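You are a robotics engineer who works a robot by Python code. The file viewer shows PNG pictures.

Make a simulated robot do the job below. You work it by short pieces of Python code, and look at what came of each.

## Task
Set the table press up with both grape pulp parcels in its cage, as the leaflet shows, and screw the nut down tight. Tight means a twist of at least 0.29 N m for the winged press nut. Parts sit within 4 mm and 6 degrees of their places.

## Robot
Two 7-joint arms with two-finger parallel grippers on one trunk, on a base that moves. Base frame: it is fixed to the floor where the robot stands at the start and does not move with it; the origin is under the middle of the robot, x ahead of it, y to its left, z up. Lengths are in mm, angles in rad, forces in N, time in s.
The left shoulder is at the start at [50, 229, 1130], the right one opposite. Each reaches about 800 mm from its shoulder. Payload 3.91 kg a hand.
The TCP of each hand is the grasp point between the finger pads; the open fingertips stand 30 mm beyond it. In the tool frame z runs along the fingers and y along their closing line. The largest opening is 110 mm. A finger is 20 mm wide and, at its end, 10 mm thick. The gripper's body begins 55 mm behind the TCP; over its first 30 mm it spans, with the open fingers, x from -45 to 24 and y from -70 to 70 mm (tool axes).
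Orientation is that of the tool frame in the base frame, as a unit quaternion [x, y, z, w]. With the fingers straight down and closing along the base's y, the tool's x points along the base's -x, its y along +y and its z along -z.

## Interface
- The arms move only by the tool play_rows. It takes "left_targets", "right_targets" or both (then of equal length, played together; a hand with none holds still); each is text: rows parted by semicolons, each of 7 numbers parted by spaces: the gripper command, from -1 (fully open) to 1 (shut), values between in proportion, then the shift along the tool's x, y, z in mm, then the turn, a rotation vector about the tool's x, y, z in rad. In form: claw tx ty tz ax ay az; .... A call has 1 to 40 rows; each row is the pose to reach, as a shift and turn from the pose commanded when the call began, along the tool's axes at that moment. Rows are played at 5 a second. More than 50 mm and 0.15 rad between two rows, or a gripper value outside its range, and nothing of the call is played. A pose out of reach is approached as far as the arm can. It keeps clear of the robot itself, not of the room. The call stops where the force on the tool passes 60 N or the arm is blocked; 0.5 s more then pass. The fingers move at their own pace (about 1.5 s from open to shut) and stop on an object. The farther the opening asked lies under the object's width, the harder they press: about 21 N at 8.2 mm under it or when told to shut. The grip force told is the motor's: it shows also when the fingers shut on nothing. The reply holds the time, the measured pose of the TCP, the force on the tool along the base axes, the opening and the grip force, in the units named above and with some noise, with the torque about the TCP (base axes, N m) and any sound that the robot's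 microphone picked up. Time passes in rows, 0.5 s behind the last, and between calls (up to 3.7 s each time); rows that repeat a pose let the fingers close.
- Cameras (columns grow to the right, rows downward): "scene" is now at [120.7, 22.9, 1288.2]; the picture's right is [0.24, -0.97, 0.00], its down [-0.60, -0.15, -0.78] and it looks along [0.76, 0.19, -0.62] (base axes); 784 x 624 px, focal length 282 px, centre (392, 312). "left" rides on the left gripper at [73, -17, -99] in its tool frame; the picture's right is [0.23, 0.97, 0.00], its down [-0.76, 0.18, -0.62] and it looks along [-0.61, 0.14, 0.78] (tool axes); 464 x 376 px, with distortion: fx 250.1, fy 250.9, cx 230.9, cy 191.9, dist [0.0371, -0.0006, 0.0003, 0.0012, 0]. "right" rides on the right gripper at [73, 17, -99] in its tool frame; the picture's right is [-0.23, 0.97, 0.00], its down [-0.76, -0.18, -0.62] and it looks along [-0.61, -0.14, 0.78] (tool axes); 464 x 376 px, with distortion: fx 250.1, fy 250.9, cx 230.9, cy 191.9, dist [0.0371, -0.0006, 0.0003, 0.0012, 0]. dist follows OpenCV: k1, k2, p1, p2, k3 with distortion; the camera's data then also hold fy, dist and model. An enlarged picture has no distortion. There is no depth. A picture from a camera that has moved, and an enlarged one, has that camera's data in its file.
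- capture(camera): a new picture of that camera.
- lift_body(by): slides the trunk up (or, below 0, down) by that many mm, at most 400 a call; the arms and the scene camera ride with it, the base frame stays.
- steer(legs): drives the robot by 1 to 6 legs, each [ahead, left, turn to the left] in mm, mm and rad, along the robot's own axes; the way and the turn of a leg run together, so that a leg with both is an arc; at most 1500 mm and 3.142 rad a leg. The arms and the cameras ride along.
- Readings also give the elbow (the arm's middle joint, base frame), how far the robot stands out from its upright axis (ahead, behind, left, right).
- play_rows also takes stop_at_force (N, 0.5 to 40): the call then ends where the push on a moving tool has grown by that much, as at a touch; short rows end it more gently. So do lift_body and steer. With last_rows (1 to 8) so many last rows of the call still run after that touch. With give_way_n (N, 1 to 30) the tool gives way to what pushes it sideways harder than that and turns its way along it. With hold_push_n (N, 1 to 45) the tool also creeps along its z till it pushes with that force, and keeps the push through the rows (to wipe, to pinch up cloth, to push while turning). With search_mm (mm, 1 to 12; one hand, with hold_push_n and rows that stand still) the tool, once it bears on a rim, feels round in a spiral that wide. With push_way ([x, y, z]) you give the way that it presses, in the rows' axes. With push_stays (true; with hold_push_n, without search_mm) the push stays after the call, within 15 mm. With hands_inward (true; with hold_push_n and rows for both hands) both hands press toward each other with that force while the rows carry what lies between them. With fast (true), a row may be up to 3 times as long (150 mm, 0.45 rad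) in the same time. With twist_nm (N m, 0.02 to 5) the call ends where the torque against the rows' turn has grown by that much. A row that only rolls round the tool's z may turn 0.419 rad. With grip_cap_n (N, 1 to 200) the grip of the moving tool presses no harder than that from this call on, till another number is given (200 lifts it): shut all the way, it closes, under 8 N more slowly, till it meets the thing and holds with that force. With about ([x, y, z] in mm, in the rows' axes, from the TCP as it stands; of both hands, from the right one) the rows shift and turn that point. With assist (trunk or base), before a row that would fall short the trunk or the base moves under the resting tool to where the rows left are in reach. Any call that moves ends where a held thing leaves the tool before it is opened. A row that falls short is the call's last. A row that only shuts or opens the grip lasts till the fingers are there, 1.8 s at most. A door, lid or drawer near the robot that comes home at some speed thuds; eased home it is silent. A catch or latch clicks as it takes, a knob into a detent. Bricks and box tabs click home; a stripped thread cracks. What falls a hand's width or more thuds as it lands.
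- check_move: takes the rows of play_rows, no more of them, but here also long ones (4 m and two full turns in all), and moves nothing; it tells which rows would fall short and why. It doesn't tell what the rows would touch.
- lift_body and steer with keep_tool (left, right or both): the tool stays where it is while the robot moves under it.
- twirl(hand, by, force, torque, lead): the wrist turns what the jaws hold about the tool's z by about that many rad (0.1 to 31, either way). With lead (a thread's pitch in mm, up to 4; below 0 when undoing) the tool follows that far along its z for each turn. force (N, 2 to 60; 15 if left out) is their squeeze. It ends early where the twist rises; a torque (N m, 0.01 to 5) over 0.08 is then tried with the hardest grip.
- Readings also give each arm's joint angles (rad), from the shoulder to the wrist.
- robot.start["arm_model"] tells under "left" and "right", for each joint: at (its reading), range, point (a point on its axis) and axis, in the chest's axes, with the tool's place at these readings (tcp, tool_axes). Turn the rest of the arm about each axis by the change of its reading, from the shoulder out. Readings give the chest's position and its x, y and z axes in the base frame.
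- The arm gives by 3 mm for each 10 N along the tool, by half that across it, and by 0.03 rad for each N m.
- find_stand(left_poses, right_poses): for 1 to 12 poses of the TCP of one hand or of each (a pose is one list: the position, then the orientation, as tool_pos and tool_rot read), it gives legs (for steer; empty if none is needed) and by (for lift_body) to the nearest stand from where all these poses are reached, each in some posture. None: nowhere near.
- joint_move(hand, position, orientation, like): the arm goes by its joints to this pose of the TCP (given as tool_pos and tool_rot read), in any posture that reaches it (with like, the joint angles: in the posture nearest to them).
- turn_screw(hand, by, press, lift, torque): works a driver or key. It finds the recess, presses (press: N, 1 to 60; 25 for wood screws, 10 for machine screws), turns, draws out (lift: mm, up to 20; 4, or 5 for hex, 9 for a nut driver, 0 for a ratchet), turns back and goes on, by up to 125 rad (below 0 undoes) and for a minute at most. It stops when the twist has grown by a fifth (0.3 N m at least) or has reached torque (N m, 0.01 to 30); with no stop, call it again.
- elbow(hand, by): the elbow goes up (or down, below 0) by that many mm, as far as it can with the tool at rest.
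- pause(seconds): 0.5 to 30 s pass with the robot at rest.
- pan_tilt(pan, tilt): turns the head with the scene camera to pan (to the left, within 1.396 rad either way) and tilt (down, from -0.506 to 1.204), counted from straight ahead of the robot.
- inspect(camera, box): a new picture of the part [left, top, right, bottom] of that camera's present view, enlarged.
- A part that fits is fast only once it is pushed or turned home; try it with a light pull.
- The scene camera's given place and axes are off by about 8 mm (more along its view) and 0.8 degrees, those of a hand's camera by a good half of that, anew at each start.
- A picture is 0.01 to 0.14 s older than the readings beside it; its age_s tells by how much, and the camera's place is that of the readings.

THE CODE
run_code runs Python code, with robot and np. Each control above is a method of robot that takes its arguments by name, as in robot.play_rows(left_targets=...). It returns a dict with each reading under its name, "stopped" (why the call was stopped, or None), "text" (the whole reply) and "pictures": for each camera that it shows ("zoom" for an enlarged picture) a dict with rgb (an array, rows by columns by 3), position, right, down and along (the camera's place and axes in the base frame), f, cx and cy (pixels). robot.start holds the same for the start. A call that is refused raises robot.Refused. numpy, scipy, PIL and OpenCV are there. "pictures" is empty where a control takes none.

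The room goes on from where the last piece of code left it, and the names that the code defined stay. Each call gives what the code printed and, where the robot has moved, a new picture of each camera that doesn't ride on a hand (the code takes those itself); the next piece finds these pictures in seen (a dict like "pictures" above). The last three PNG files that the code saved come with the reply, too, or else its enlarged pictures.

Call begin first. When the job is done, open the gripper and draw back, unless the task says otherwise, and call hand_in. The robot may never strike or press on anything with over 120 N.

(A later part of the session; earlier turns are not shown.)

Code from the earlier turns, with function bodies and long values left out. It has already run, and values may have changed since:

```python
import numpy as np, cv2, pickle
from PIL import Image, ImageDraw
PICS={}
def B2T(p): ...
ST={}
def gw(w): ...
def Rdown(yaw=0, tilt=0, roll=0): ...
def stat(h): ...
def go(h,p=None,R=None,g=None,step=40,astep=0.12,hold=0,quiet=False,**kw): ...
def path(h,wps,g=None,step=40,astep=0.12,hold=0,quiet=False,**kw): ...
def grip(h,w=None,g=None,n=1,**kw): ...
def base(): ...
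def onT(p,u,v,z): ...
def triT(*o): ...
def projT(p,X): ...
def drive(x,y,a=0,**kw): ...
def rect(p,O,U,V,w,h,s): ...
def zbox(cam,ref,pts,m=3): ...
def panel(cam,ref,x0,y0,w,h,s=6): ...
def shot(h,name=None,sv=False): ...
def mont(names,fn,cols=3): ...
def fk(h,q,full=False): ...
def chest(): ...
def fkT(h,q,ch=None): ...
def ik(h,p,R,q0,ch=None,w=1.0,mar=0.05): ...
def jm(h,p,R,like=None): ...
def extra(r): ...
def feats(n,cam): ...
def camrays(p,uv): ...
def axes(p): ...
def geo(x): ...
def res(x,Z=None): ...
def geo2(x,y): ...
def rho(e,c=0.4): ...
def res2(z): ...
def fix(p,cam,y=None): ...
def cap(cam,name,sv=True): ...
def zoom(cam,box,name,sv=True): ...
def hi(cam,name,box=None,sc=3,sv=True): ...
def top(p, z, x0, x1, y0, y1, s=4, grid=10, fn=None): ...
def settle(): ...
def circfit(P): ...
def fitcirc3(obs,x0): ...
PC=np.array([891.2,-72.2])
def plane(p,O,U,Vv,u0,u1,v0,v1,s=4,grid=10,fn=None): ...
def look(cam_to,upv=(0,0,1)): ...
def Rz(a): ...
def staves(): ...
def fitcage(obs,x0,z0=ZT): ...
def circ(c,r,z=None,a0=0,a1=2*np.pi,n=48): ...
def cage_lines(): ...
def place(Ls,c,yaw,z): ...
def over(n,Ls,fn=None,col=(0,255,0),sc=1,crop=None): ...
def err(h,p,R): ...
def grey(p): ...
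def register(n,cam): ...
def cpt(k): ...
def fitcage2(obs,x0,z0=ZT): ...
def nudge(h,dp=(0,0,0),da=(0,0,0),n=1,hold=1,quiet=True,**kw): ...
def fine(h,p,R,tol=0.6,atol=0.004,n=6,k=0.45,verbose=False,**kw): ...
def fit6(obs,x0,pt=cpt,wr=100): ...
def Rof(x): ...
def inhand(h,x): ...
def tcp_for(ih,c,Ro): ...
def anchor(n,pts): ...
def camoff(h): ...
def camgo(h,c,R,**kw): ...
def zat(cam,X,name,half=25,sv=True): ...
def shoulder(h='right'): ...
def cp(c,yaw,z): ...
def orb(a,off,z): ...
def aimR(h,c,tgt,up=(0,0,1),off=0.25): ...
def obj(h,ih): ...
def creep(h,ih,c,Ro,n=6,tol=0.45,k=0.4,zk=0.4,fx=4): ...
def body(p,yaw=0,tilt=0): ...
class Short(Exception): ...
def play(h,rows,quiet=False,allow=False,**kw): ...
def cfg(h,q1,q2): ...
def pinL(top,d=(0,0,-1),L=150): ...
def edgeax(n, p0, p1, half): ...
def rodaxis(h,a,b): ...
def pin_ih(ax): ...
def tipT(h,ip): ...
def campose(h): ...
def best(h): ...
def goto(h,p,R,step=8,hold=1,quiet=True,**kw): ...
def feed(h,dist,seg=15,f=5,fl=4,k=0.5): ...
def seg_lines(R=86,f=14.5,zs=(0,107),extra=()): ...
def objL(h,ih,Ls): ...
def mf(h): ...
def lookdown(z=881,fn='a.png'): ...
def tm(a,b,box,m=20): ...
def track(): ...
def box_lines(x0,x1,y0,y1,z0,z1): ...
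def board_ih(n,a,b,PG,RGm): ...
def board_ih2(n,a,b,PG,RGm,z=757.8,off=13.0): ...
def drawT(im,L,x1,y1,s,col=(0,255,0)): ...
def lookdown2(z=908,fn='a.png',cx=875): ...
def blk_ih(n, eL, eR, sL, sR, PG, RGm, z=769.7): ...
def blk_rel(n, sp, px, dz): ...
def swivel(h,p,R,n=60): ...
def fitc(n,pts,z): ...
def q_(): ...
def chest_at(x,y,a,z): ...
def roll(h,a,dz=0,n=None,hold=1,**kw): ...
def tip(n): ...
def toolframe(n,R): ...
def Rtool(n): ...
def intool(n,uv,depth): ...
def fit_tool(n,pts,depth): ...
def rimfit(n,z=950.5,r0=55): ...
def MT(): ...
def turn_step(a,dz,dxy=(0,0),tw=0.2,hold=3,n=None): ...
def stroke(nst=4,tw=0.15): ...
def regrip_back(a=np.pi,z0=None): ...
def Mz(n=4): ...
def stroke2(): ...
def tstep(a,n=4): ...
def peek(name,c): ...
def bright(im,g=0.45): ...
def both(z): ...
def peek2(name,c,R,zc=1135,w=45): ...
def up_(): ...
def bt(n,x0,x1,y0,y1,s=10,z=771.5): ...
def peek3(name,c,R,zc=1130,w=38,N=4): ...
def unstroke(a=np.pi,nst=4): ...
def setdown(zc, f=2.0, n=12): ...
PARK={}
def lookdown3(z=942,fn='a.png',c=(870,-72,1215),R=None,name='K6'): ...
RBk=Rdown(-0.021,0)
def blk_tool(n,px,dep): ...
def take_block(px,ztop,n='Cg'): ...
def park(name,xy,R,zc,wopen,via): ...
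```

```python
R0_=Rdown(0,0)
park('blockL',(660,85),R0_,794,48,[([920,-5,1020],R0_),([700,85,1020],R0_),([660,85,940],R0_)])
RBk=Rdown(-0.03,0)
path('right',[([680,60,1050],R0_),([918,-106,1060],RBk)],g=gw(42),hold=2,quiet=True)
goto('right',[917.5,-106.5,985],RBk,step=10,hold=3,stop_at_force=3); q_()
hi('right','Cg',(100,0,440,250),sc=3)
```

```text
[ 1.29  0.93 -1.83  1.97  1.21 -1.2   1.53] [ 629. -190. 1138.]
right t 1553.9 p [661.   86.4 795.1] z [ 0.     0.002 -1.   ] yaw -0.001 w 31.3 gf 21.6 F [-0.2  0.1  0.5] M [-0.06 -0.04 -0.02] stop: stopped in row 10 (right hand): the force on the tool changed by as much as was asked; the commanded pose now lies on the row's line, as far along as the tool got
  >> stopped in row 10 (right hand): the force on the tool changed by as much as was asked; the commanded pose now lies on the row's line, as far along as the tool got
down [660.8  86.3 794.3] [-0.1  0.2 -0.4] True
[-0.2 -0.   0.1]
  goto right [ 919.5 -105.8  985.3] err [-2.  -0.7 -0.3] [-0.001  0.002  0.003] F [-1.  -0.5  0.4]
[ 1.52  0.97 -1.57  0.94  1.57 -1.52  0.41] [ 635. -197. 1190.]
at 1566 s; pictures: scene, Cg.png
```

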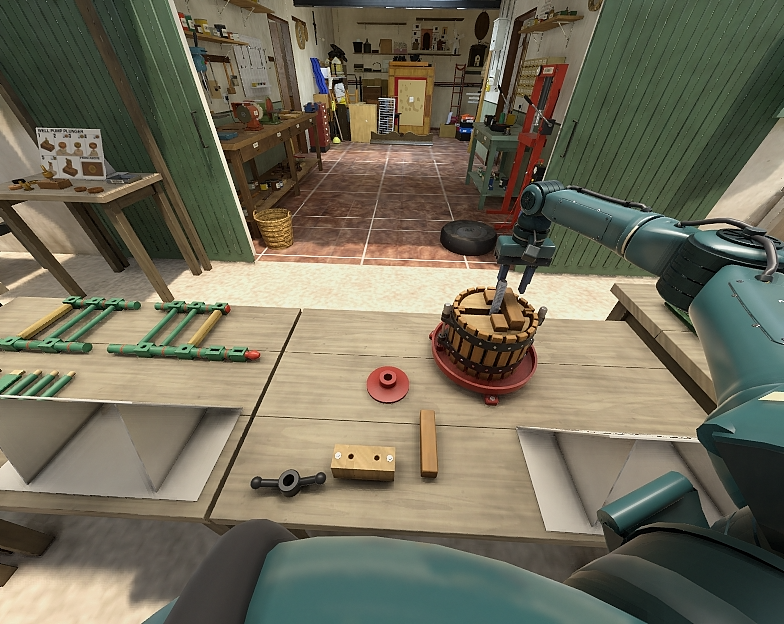

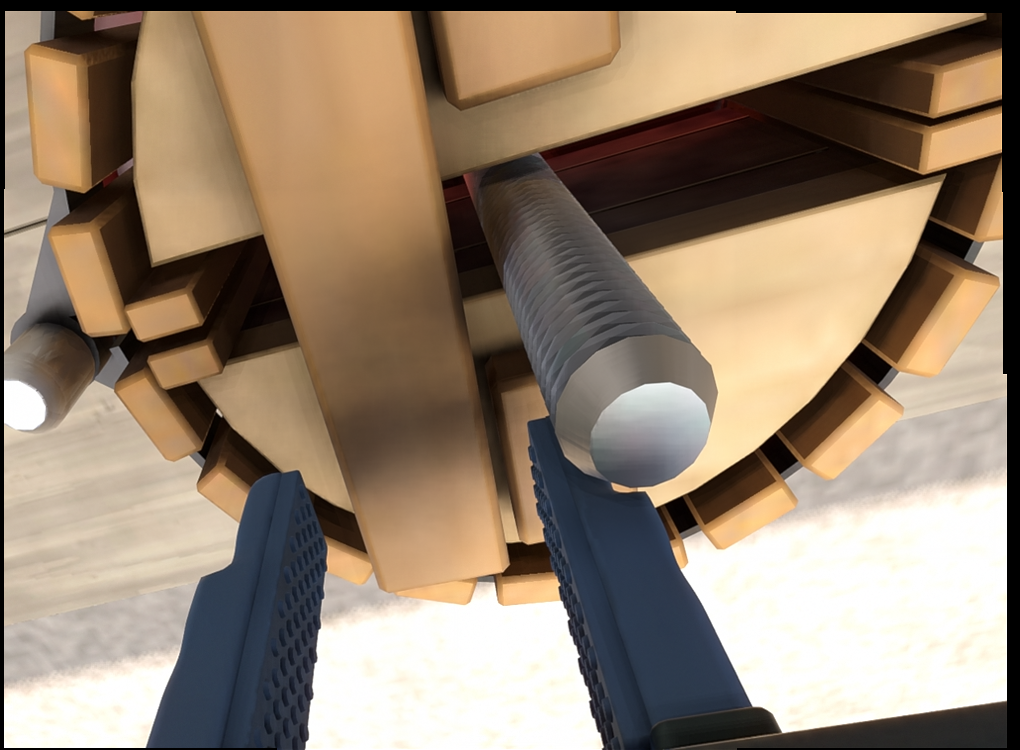

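```python
PG,RGm=take_block([(379,587),(508,566),(193,15),(411,15)],941.5)
nudge('right',[0,0,40],n=8,hold=3,stop_at_force=4); print(mf('right'),ST['stopped'])
assert ST['right_grip_width']>29 and not ST['stopped']
go('right',[918,-115,1075],R0_,step=20,quiet=True)
park('blockR',(660,15),R0_,PG[2]-171,48,[([700,15,1075],R0_),([660,15,940],R0_)])
RB1=Rdown(0,0.2)
path('right',[([680,0,1030],R0_),([830,-71,1030],RB1)],g=gw(52),hold=2,quiet=True)
goto('right',[835.7,-71,970],RB1,step=8,hold=3,stop_at_force=3); q_()
hi('right','Cg',(70,20,420,270),sc=3)
```

```text
grip pt in tool [ 0.1 -1.7 45.3] ang 0.0025 w 31.6
[ 918.5 -107.7  964. ] None
[ 0.4 -0.1 -0.1] 31.6
[-0.1  0.  -1. ] None
[ 1.23  1.16 -1.8   2.04  1.18 -1.16  1.38] [ 591. -249. 1148.]
right t 1583.0 p [660.8  14.1 792.6] z [-0.    -0.002 -1.   ] yaw 0.003 w 31.6 gf 21.3 F [-0.8 -0.1  0.2] M [-0.   -0.07 -0.01] stop: stopped in row 10 (right hand): the force on the tool changed by as much as was asked; the commanded pose now lies on the row's line, as far along as the tool got
  >> stopped in row 10 (right hand): the force on the tool changed by as much as was asked; the commanded pose now lies on the row's line, as far along as the tool got
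down [660.5  14.3 791.8] [-0.   0.  -0.1] True
  goto right [835.1 -71.  969.6] err [0.6 0.  0.4] [-0.     0.003  0.007] F [-0.4 -0.2 -0.3]
[ 1.37  1.27 -1.47  1.68  1.35 -1.35  0.83] [ 577. -273. 1182.]
at 1593 s; pictures: scene, Cg.png
```

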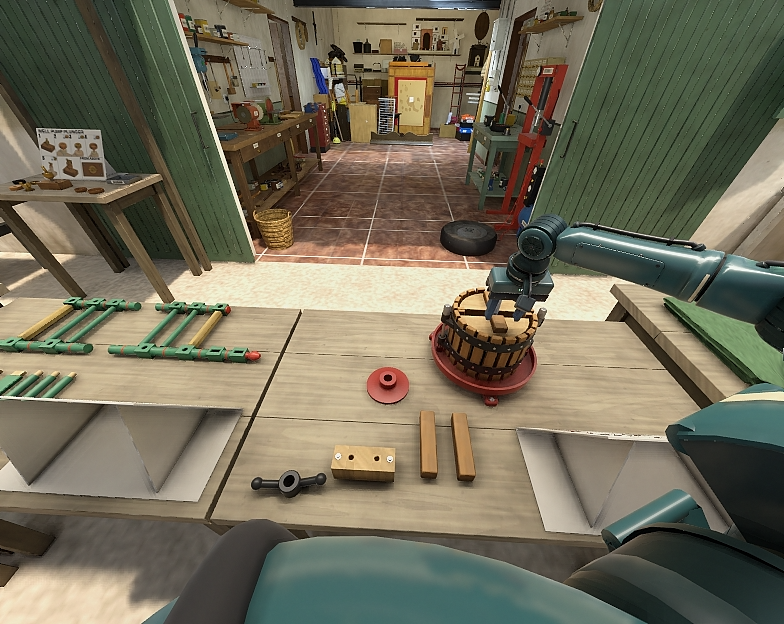

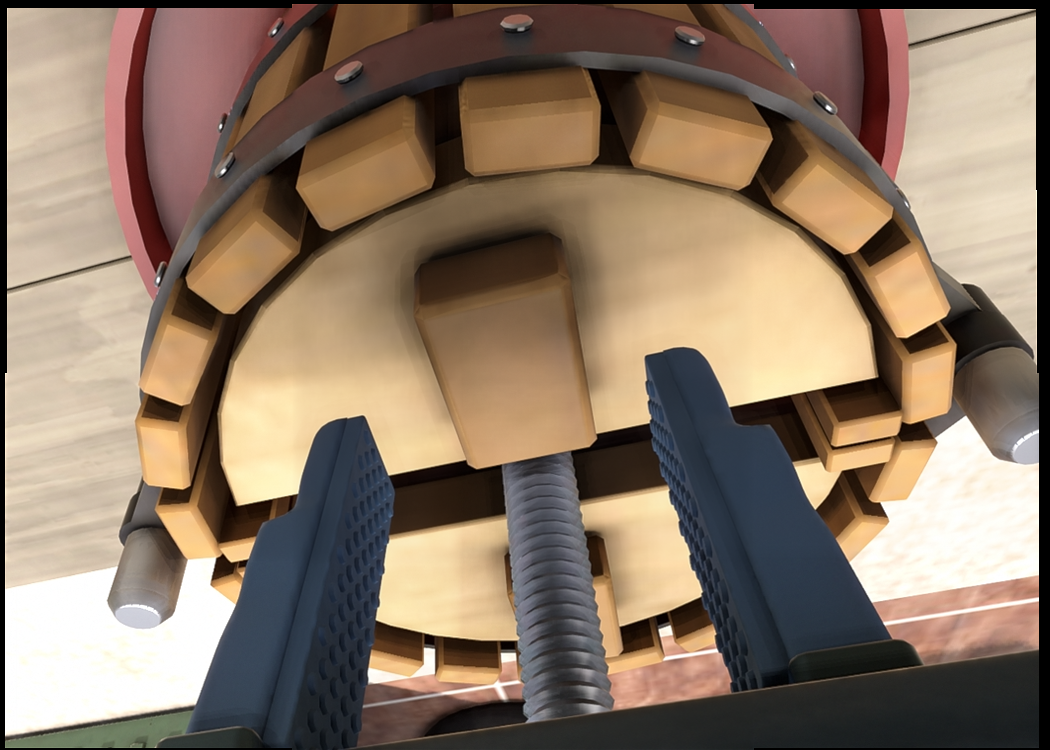

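```python
A=onT('Cg',237,506,909.5); Bc=onT('Cg',877,378,909.5); m=(A+Bc)/2; yw=np.arctan2((A-Bc)[0],-(A-Bc)[1]); print(A,Bc,m,yw)
p,R=best('right'); y0=np.arctan2(-R[0,1],R[1,1])
nudge('right',[np.clip(m[0]-41.5-p[0],-2,2),m[1]-p[1],946-p[2]],[0,0,yw-y0],n=6,hold=2,stop_at_force=3); print(best('right')[0].round(1),ST['stopped'])
grip('right',34,n=2,quiet=True); grip('right',g=1,n=2,quiet=True); nudge('right',hold=3); print(mf('right'),ST['right_grip_width'])
PG,RGm=best('right'); PARK['board1_cage']=(PG,RGm)
nudge('right',[0,0,60],n=15,hold=3,stop_at_force=4); print(mf('right'),ST['stopped'])
assert ST['right_grip_width']>27 and not ST['stopped']
hi('right','Cg',(70,20,420,270),sc=3)
go('right',[790,-60,1025],RB1,step=15,quiet=True)
park('board1',(715,325),RB1,PG[2]-152,52,[([715,200,1020],RB1),([715,325,930],RB1)])
RB2=Rdown(-0.005,0)
path('right',[([720,250,1050],RB1),([941,-73,1075],RB2)],g=gw(52),hold=2,quiet=True)
goto('right',[941,-73,970],RB2,step=12,hold=3,stop_at_force=3); q_()
hi('right','a',(70,0,420,270),sc=3)
```

```text
[ 878.929 -154.563  909.5  ] [879.102  14.352 909.5  ] [879.016 -70.105 909.5  ] -0.0010264484435048178
[837.3 -70.  947. ] None
[-0.2  0.3 -0.1] 29.5
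[ 0.3 -0.  -1.2] None
[ 1.21  0.18 -1.62  1.25  1.06 -1.35  1.56] [ 637.   35. 1092.]
right t 1610.5 p [714.7 327.1 796.8] z [ 0.2    0.004 -0.98 ] yaw -0.001 w 29.5 gf 21.1 F [-0.4  0.1 -1.6] M [ 0.03  0.01 -0.03] stop: stopped in row 6 (right hand): the force on the tool changed by as much as was asked; the commanded pose now lies on the row's line, as far along as the tool got
  >> stopped in row 6 (right hand): the force on the tool changed by as much as was asked; the commanded pose now lies on the row's line, as far along as the tool got
down [714.3 327.1 796.4] [ 0.1 -0.1 -1.4] True
[-0.3  0.3 -0.6]
[0.  0.6 1.5]
  goto right [939.  -72.6 968.2] err [ 2.  -0.4  1.8] [ 0.001 -0.002  0.001] F [-0.5 -0.4 -0.7]
[ 1.42  0.82 -1.39  0.77  1.45 -1.54  0.35] [ 651. -156. 1171.]
at 1625 s; pictures: scene, Cg.png, a.png
```

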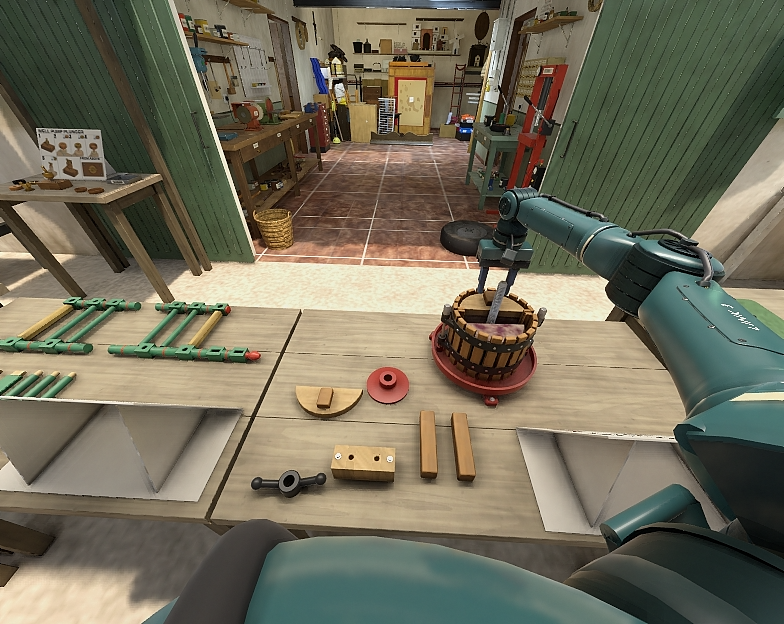

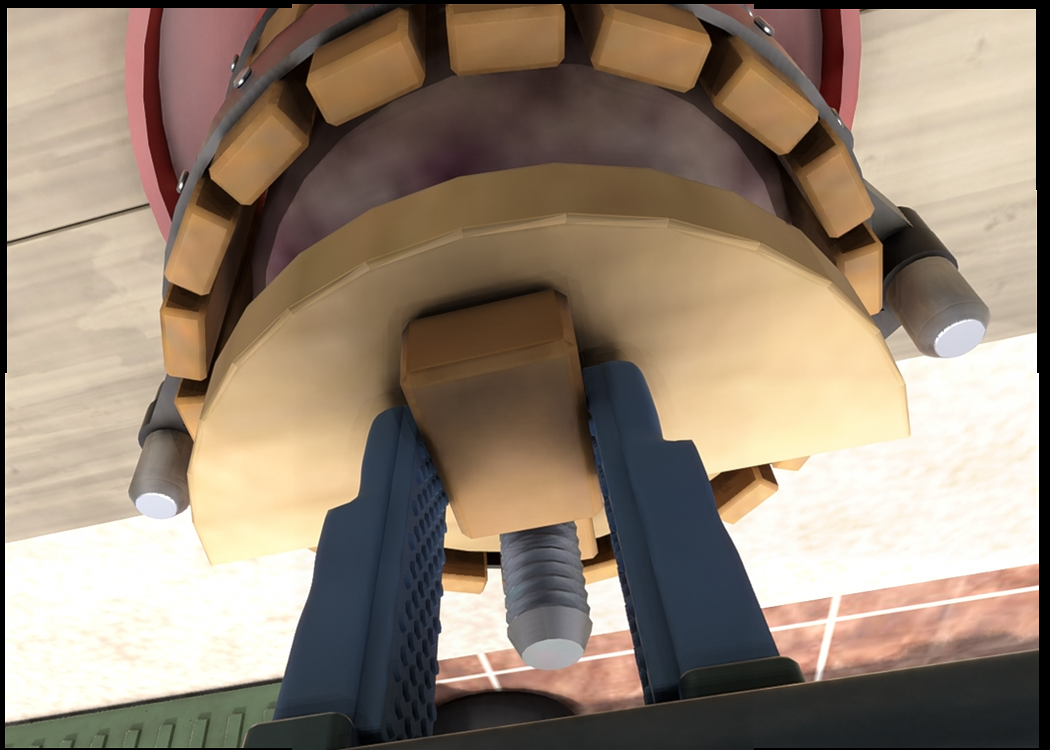

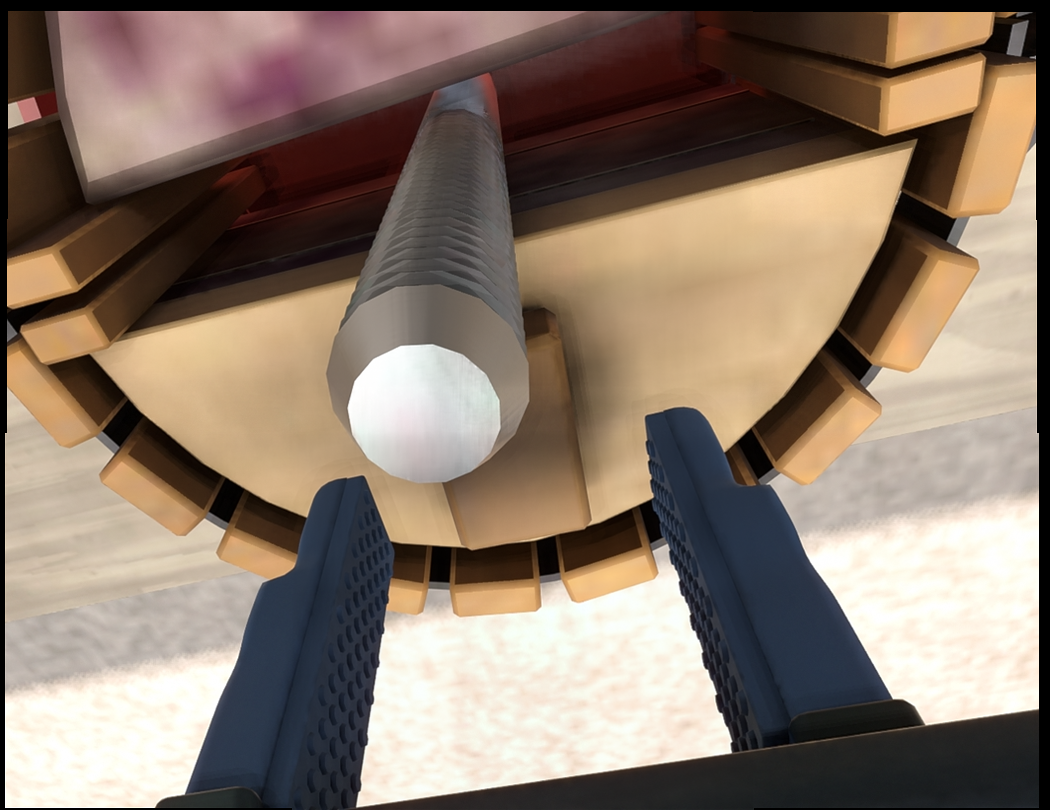

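```python
Bc=onT('a',917,141,909.5); print(Bc)
p,R=best('right')
nudge('right',[0.5,np.clip(Bc[1]-84.2-p[1],-2,2),945-p[2]],n=6,hold=2,stop_at_force=3); print(best('right')[0].round(1),ST['stopped'])
grip('right',34,n=2,quiet=True); grip('right',g=1,n=2,quiet=True); nudge('right',hold=3); print(mf('right'),ST['right_grip_width'])
PG,RGm=best('right'); PARK['board2_cage']=(PG,RGm)
nudge('right',[0,0,3],n=2,hold=2); nudge('right',[1,0.8,1],[0,0,0.012],n=2,hold=3); print(mf('right'))
nudge('right',[0,0,56],n=14,hold=3,stop_at_force=4); print(mf('right'),ST['stopped'])
assert ST['right_grip_width']>27 and not ST['stopped']
hi('right','a',(70,0,420,270),sc=3)
go('right',[945,-72,1075],R0_,step=15,quiet=True)
park('board2',(830,-320),R0_,PG[2]-152,52,[([880,-300,1060],R0_),([830,-320,940],R0_)])
go('right',[830,-300,1060],R0_,quiet=True)
go('right',[850,-72,1090],Rdown(0.25,-0.1),quiet=True)
lookdown3(890,c=(850,-72,1205),fn='b.png',name='W0'); q_()
```

```text
[902.141  11.634 909.5  ]
[940.5 -72.6 944.5] None
[-0.1 -0.4 -0.1] 29.5
[ 0.  -0.3 -1.4]
[-0.2  0.3 -1.3] None
[ 1.05  1.29 -1.54  0.86  1.78 -1.12 -0.07] [ 560. -281. 1150.]
right t 1644.3 p [ 828.1 -321.6  794.2] z [-0.002 -0.004 -1.   ] yaw 0.001 w 29.5 gf 21.0 F [ 1.  -0.6 -0.3] M [ 0.02 -0.02  0.02] stop: stopped in row 7 (right hand): the force on the tool changed by as much as was asked; the commanded pose now lies on the row's line, as far along as the tool got
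  >> stopped in row 7 (right hand): the force on the tool changed by as much as was asked; the commanded pose now lies on the row's line, as far along as the tool got
down [ 827.6 -321.2  794.6] [ 0.1  0.1 -0.8] True
[ 0.1  0.  -1. ]
[ 0.2 -0.3  0.4]
[ 849.9  -69.6 1200.1]
[ 1.59  0.73 -1.23  0.67  1.3  -2.    0.06] [ 661. -128. 1215.]
at 1655 s; pictures: scene, a.png, b.png
```

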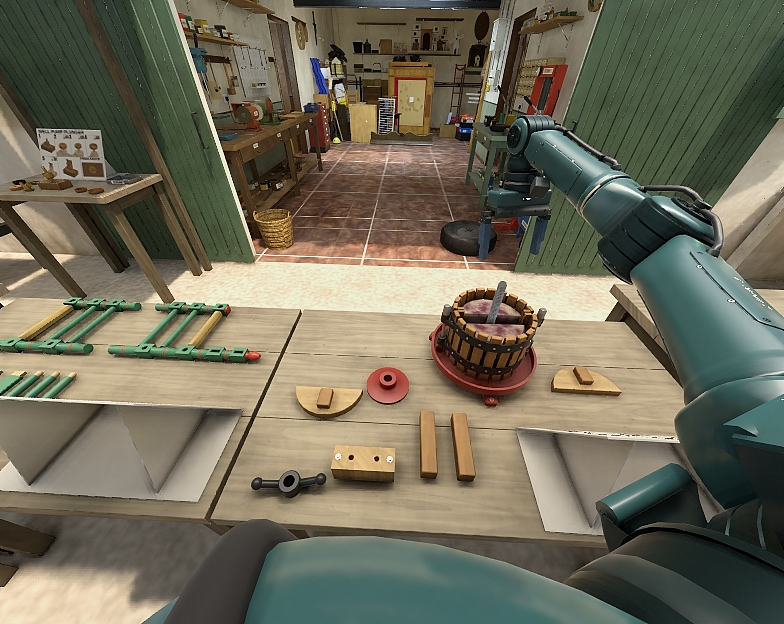

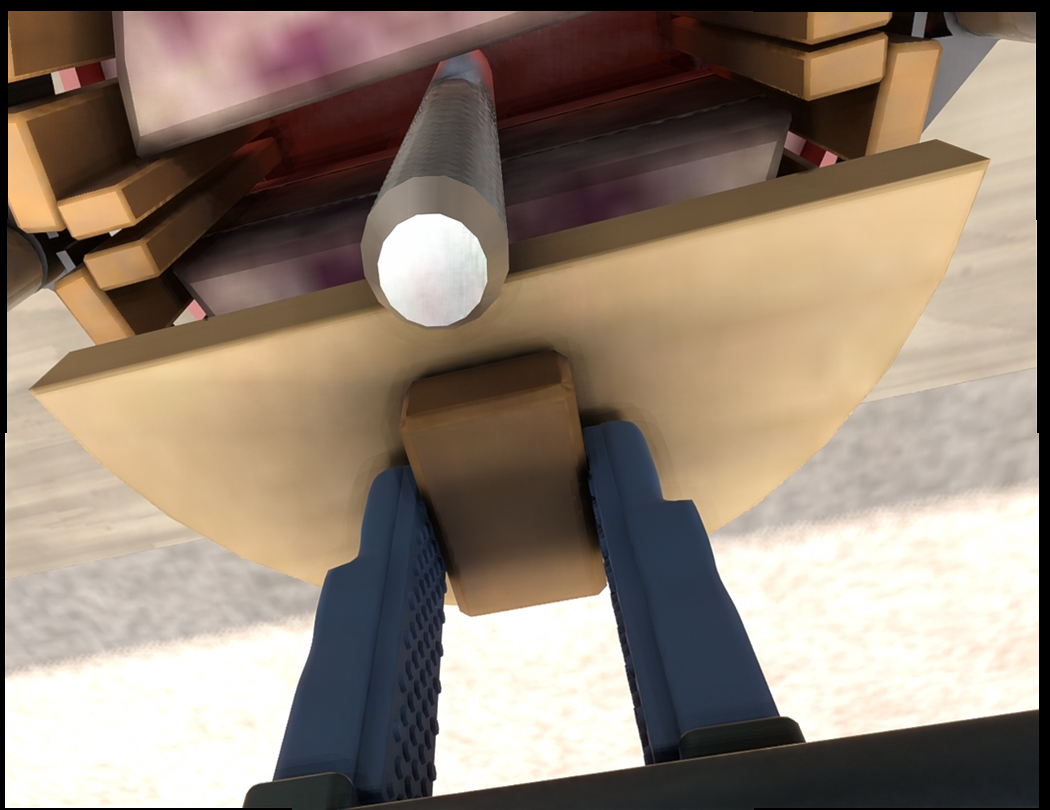

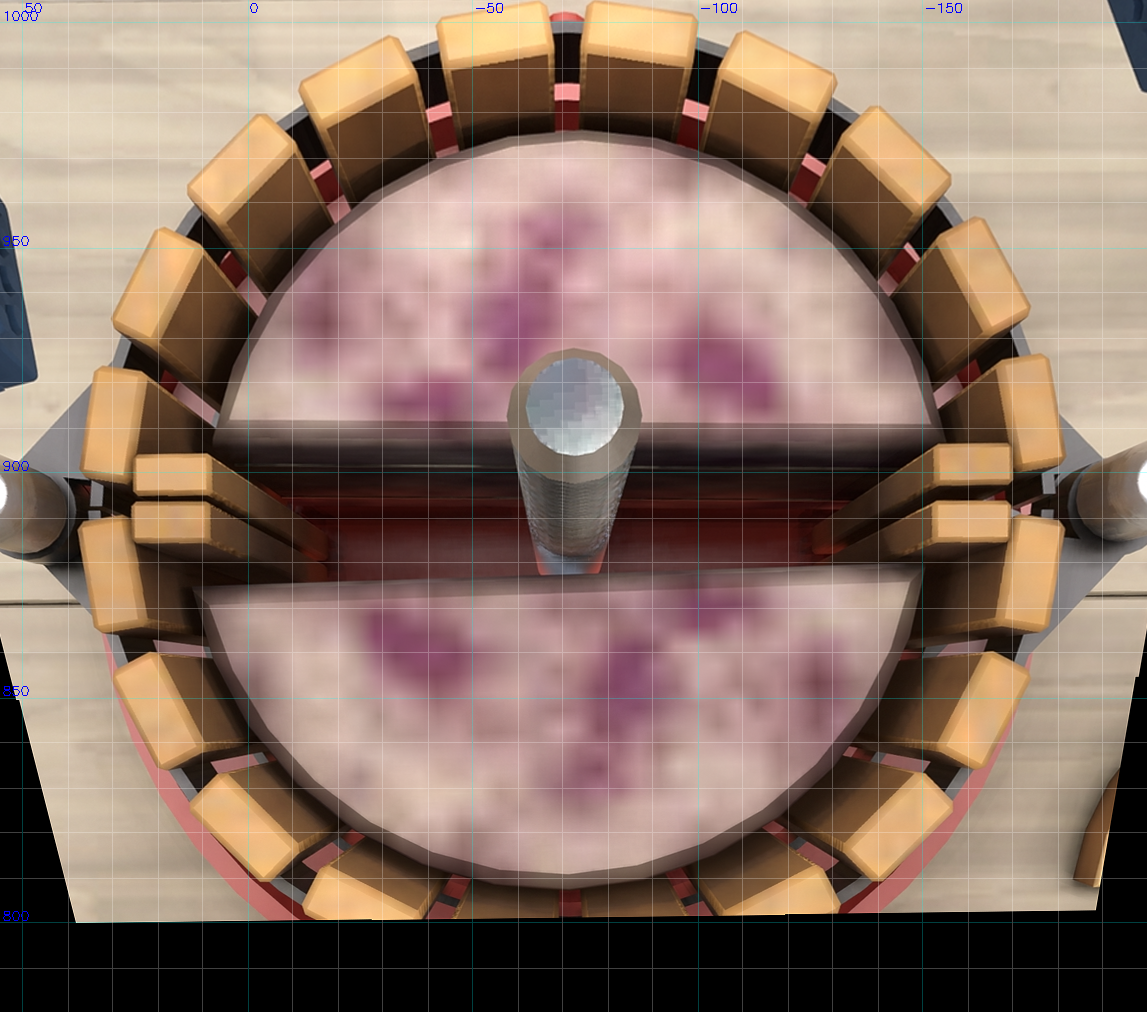

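```python
RD=Rdown(0.013,0)
go('right',[939,-73.5,1070],RD,g=gw(70),hold=2,quiet=True)
goto('right',[938,-73.5,960],RD,step=12,hold=2,stop_at_force=4)
goto('right',[938,-73.5,930],RD,step=5,hold=2,stop_at_force=3); q_()
hi('right','D0',(40,0,440,270),sc=3)
hi('scene','S2',(450,220,570,360),sc=5)
```

```text
goto right [937.4 -72.5 960.9] err [ 0.6 -1.  -0.9] [-0.003  0.001  0.001] F [-1.  -0.   0.4]
  goto right [936.3 -75.3 930. ] err [1.7 1.8 0. ] [-0.003  0.001  0.002] F [-0.6  0.1  0. ]
[ 1.24  0.8  -1.13  0.76  1.27 -1.54  0.31] [ 645. -151. 1135.]
at 1663 s; pictures: scene, D0.png, S2.png
```

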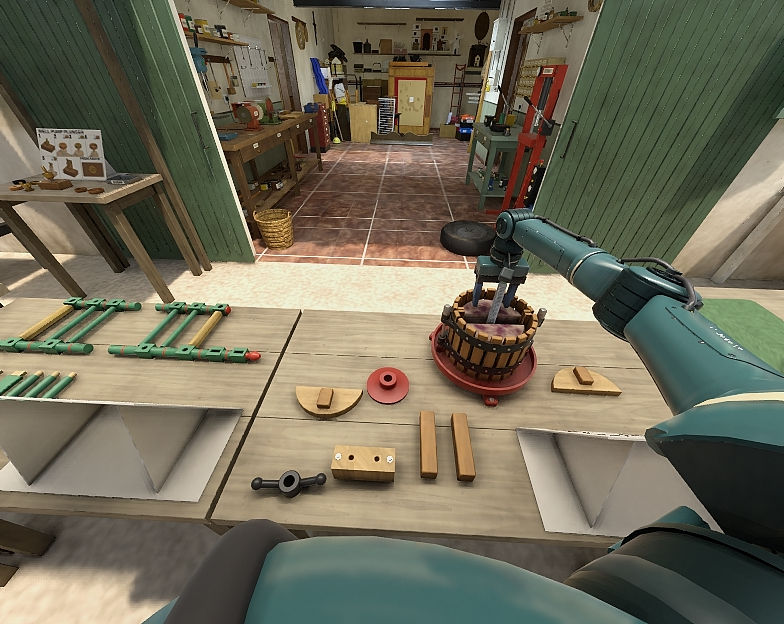

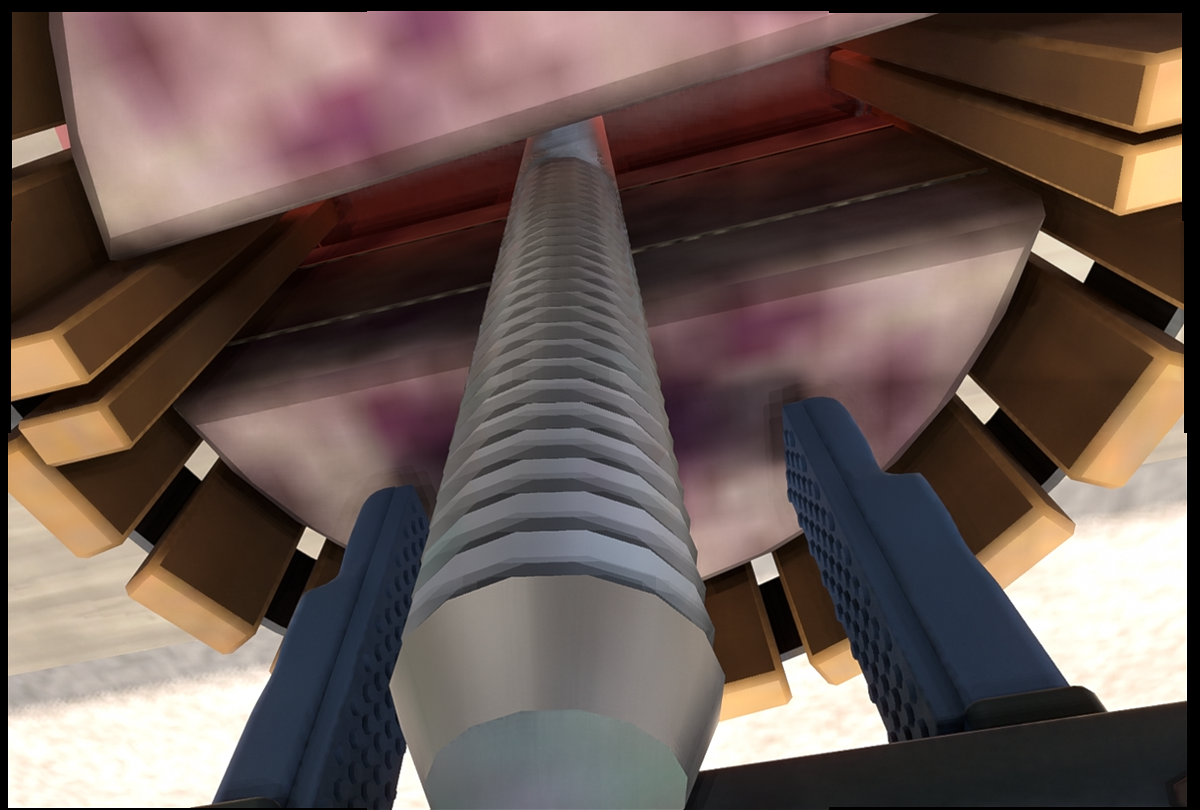

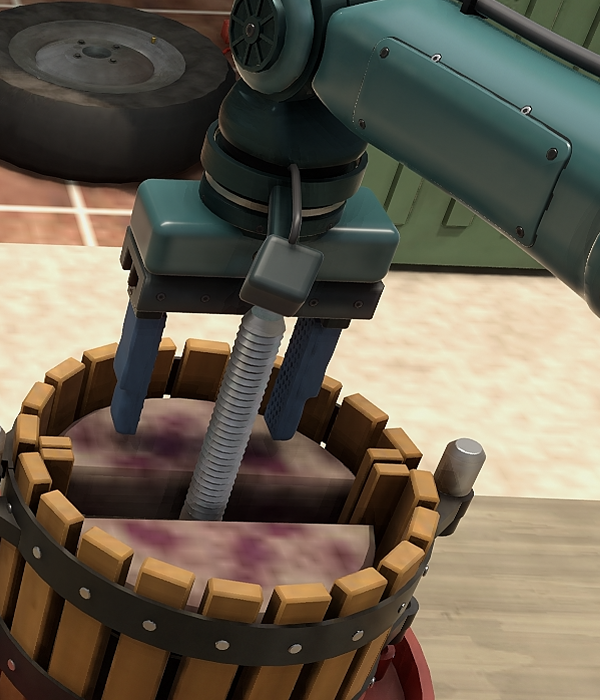

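```python
nudge('right',[2.5,1,0],hold=1)
r=nudge('right',[0,0,-13],n=13,hold=1,stop_at_force=3); nudge('right',hold=3); print(best('right')[0].round(1),mf('right'),MT())
def press_to(N):
    for i in range(8):
        F=mf('right')
        if abs(F[2]-N)<2: break
        nudge('right',[0,0,np.clip((F[2]-N)/3.5,-3,3)],n=2,hold=3)
    print('press',best('right')[0].round(1),mf('right'),MT())
press_to(15)
hi('right','D1',(40,0,440,270),sc=3)
```

```text
right t 1666.3 p [938.5 -74.8 921.6] z [ 0.  0. -1.] yaw 0.013 w 69.6 gf 0.0 F [ 0.1 -0.7  1.9] M [ 0.04  0.03 -0.01] stop: stopped in row 12 (right hand): the force on the tool changed by as much as was asked; the commanded pose now lies on the row's line, as far along as the tool got
  >> stopped in row 12 (right hand): the force on the tool changed by as much as was asked; the commanded pose now lies on the row's line, as far along as the tool got
[939.  -75.8 920.8] [-0.   0.2  0. ] [-0.    0.03 -0.02]
press [938.7 -76.  920.4] [-3.5 -2.6 14.2] [-0.02  0.18  0.03]
at 1673 s; pictures: scene, D1.png
```

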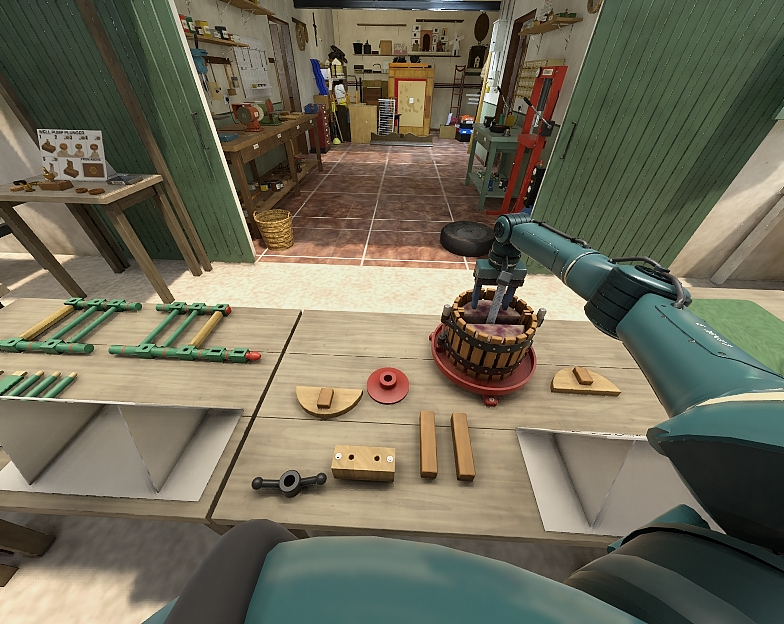

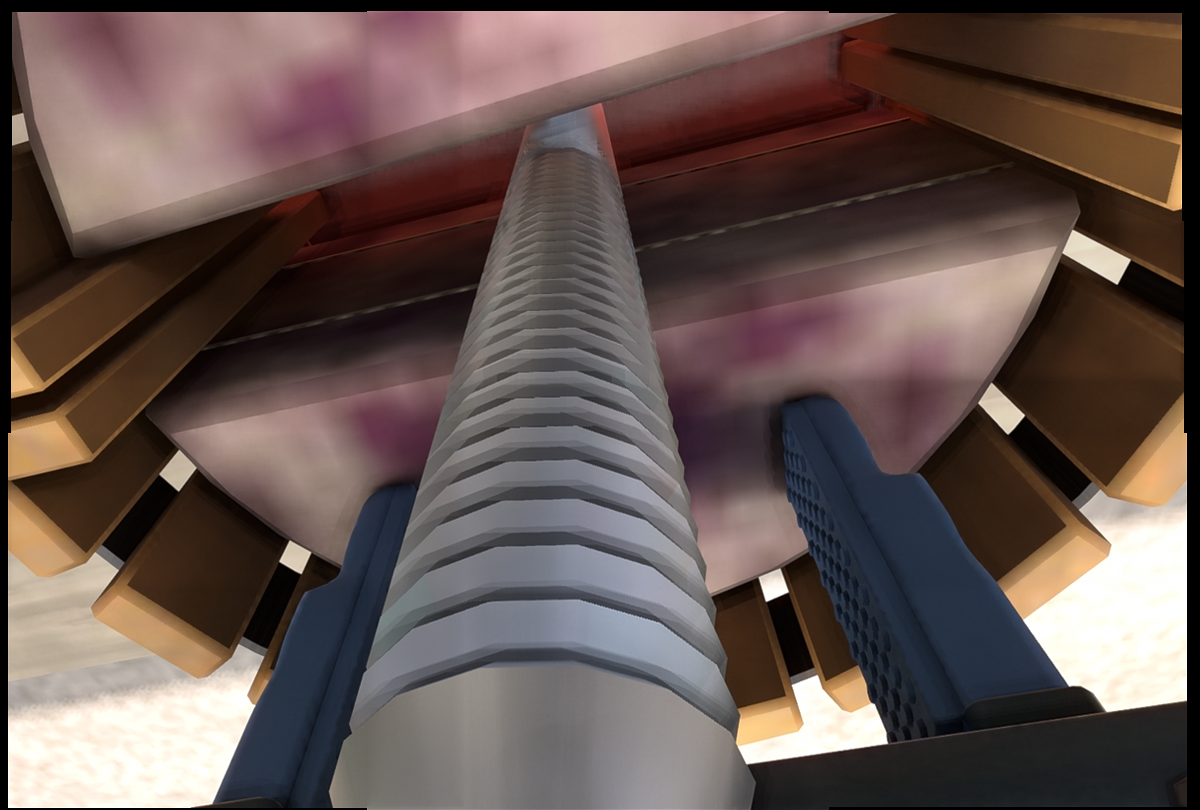

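```python
def rigid(P,Q):
    mp,mq=P.mean(0),Q.mean(0); a=P-mp; b=Q-mq; th=np.arctan2((a[:,0]*b[:,1]-a[:,1]*b[:,0]).sum(),(a*b).sum()); Rm=Rz(th)[:2,:2]
    return th,lambda x:(np.asarray(x)-mp)@Rm.T+mq
def gry(n): return cv2.cvtColor(bright(PICS[n]['rgb'],0.6),cv2.COLOR_RGB2GRAY)
def track(ref,stat_,mov,box=(40,0,440,270),cen=None,show=False):
    hi('right','Dc',box,sc=3,sv=False); pts=np.float32([p[:2] for p in stat_+mov])
    q,st,_=cv2.calcOpticalFlowPyrLK(gry(ref),gry('Dc'),pts.reshape(-1,1,2),None,winSize=(25,25),maxLevel=3); q=q.reshape(-1,2)
    zs=[p[2] for p in stat_+mov]; P=np.array([onT(ref,*u,z)[:2] for u,z in zip(pts,zs)]); Q=np.array([onT(ref,*u,z)[:2] for u,z in zip(q,zs)])
    k=len(stat_); ths,f=rigid(Q[:k],P[:k]); res=np.abs(f(Q[:k])-P[:k]).max(); Qm=f(Q[k:]); th,g=rigid(P[k:],Qm)
    d=g(PC)-PC; dc=g(cen)-cen
    print('   hand moved',(f(cen)-cen).round(2),'%.2fdeg'%np.degrees(ths),'| parcel circle ctr',d.round(2),'middle',dc.round(2),'yaw %.2f'%np.degrees(th),'res %.2f'%res)
    if show:
        im=PICS['Dc']['rgb'].copy()
        for u in q: cv2.circle(im,(int(round(u[0])),int(round(u[1]))),6,(0,255,0),1)
        Image.fromarray(im).save('a.png')
    return d,dc,np.degrees(th)
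ST1=[(92,460,918),(93,608,918),(210,676,918),(1109,548,918),(1172,206,918),(48,575,918)]; MV1=[(1066,243,890),(166,432,890),(1078,208,886),(147,410,886)]
CF=PC+[48,0]
for i in range(5):
    nudge('right',[-0.4,1.0,0],n=2,hold=3); print(best('right')[0].round(1),mf('right'),MT())
    d,dc,yw=track('D1',ST1,MV1,cen=CF,show=True)
    if dc[1]>1.5: break
```

```text
[938.6 -76.  920.3] [-0.4 -3.8 14.2] [-0.01  0.16  0.02]
   hand moved [ 0.02 -0.25] 0.02deg | parcel circle ctr [-0.   -0.28] middle [-0.   -0.29] yaw -0.02 res 1.06
[938.6 -76.  920.3] [-0.1 -4.3 14.4] [-0.    0.13  0.13]
   hand moved [ 0.18 -0.71] 0.07deg | parcel circle ctr [ 0.17 -0.78] middle [ 0.17 -0.75] yaw 0.03 res 1.58
[938.7 -76.  920.5] [ 0.5 -7.4 14.2] [0.04 0.15 0.14]
   hand moved [ 0.06 -0.38] 0.04deg | parcel circle ctr [ 0.04 -0.43] middle [ 0.04 -0.42] yaw 0.01 res 1.26
[938.3 -75.9 920.3] [ 0.3 -8.5 14.4] [0.06 0.17 0.19]
   hand moved [-0.12  0.44] -0.05deg | parcel circle ctr [-0.07  0.33] middle [-0.07  0.33] yaw 0.01 res 1.25
[938.7 -75.7 920.7] [ 2.8 -9.4 14.6] [0.11 0.07 0.09]
   hand moved [-0.12  0.37] -0.05deg | parcel circle ctr [-0.12 -0.72] middle [-0.12 -0.67] yaw 0.06 res 1.59
at 1678 s; pictures: scene, a.png
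```

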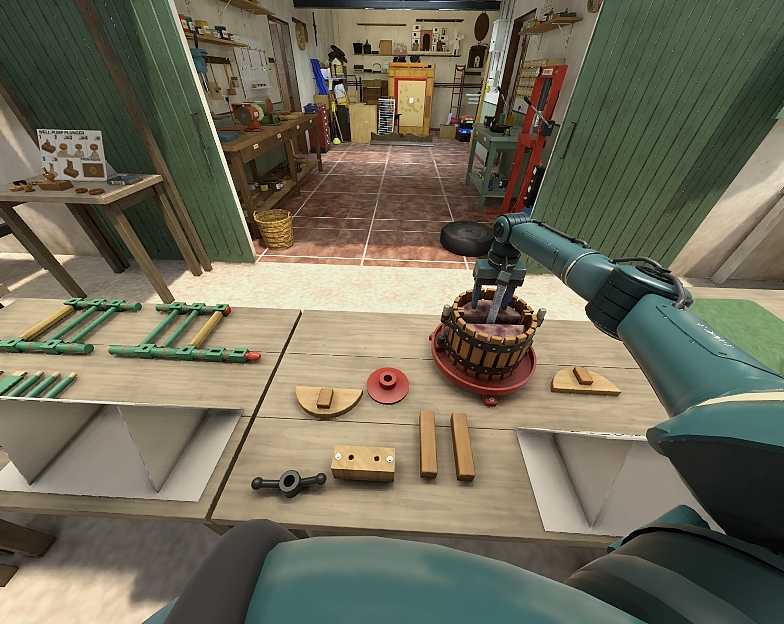

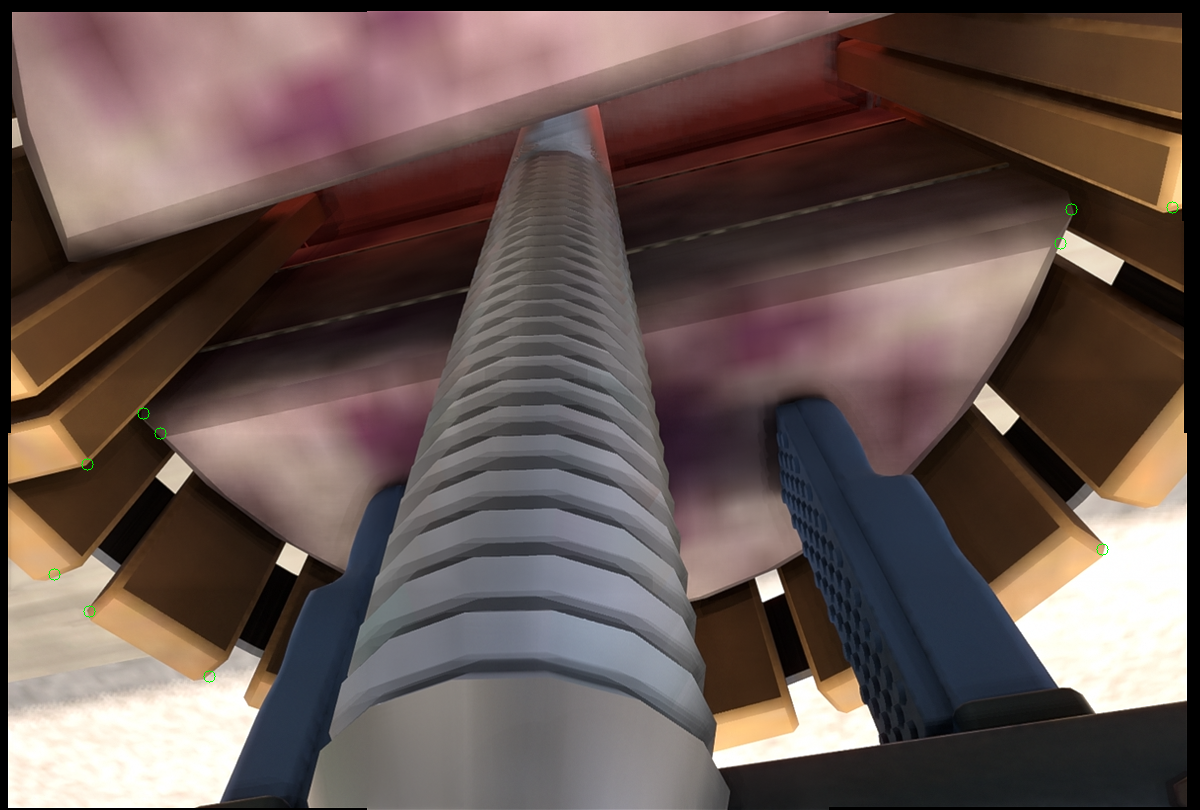

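```python
ST1=[(57,412,918),(113,585,918),(222,652,918),(1068,532,918),(1112,487,918),(1170,145,918),(92,460,918),(76,250,887)]
MV1=[(1078,208,886),(147,410,886)]
press_to(22)
for i in range(7):
    nudge('right',[-0.3,1.0,0],n=2,hold=3); print(best('right')[0].round(1),mf('right'),MT())
    d,dc,yw=track('D1',ST1,MV1,cen=CF,show=True)
    if dc[1]>1.0: break
```

```text
press [938.9 -75.6 920.1] [ 4.5 -9.6 21.1] [0.   0.07 0.11]
[938.9 -75.4 920.2] [  5.1 -11.3  21. ] [0.07 0.07 0.13]
   hand moved [-0.4   0.93] -0.07deg | parcel circle ctr [-0.21 -0.14] middle [-0.21 -0.05] yaw 0.10 res 1.17
[938.8 -75.1 920.2] [  5.  -12.3  21.5] [0.05 0.07 0.13]
   hand moved [-0.44  0.9 ] -0.09deg | parcel circle ctr [-0.2  -0.16] middle [-0.2  -0.04] yaw 0.14 res 1.20
[937.4 -66.5 920.7] [ 2.4 -3.4 21.5] [-0.1   0.13  0.1 ]
   hand moved [1.72 7.7 ] -2.18deg | parcel circle ctr [1.77 5.94] middle [1.71 3.46] yaw -2.97 res 22.78
at 1685 s; pictures: scene, a.png
```

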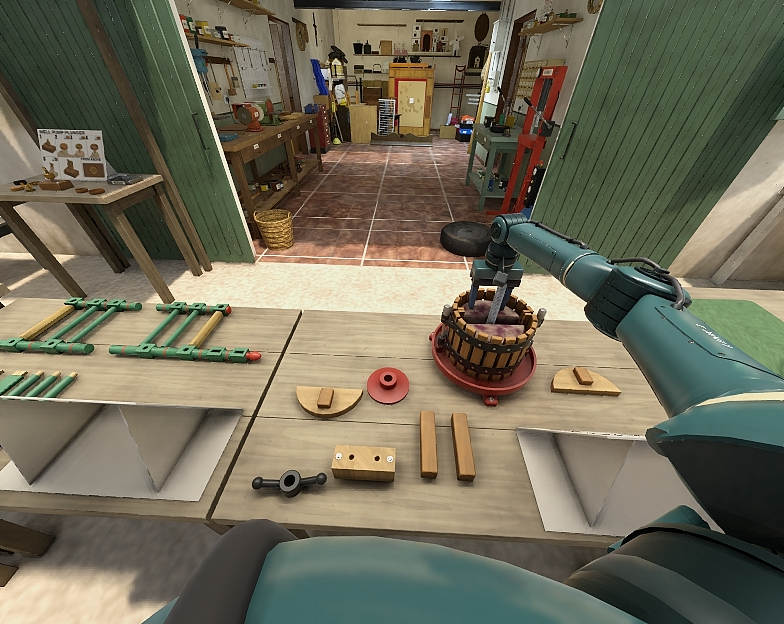

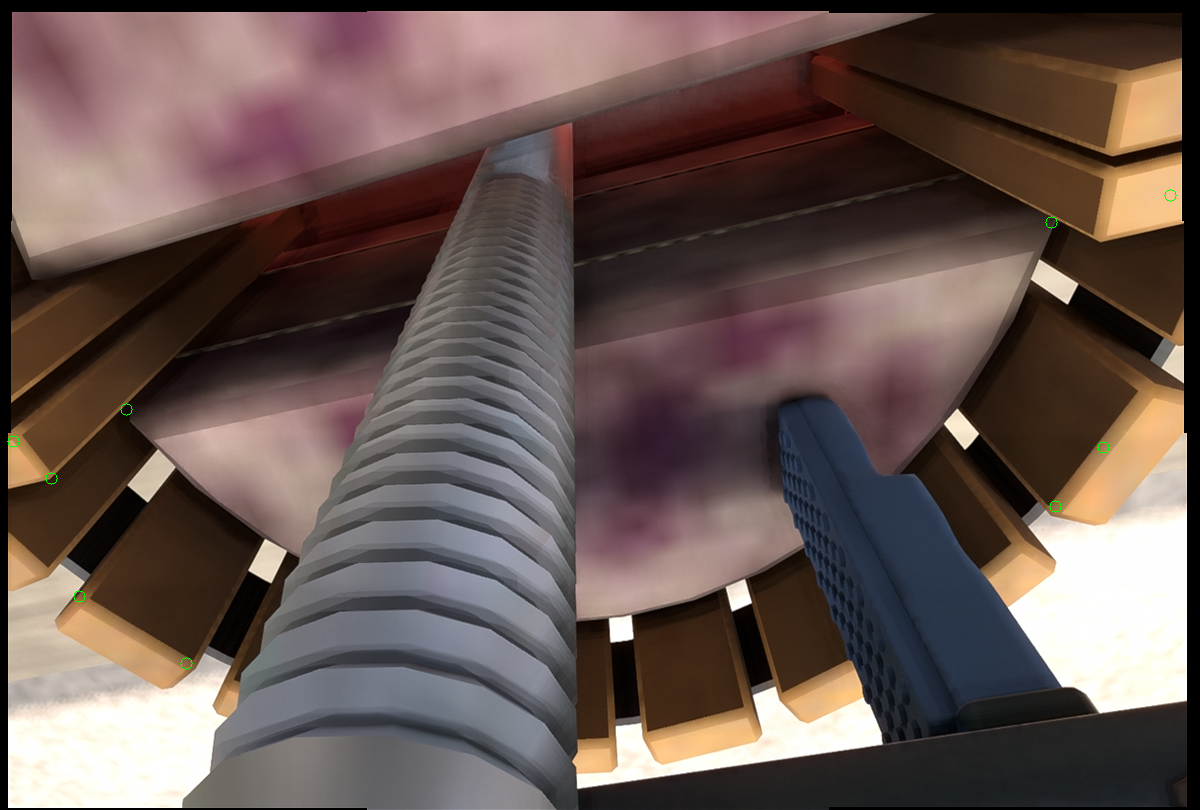

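```python
nudge('right',[0.8,-1.5,3],n=2,hold=3); print(mf('right'))
nudge('right',[0,0,30],n=6,hold=0); go('right',[938,-70,1070],RD,quiet=True)
go('right',[850,-72,1090],Rdown(0.25,-0.1),quiet=True)
lookdown3(887,c=(850,-72,1200),fn='b.png',name='W1'); q_()
```

```text
[ 1.4  0.5 16.7]
[ 850.2  -71.  1200. ]
[ 1.57  0.72 -1.15  0.65  1.24 -2.02  0.04] [ 663. -126. 1211.]
at 1691 s; pictures: scene, b.png
```

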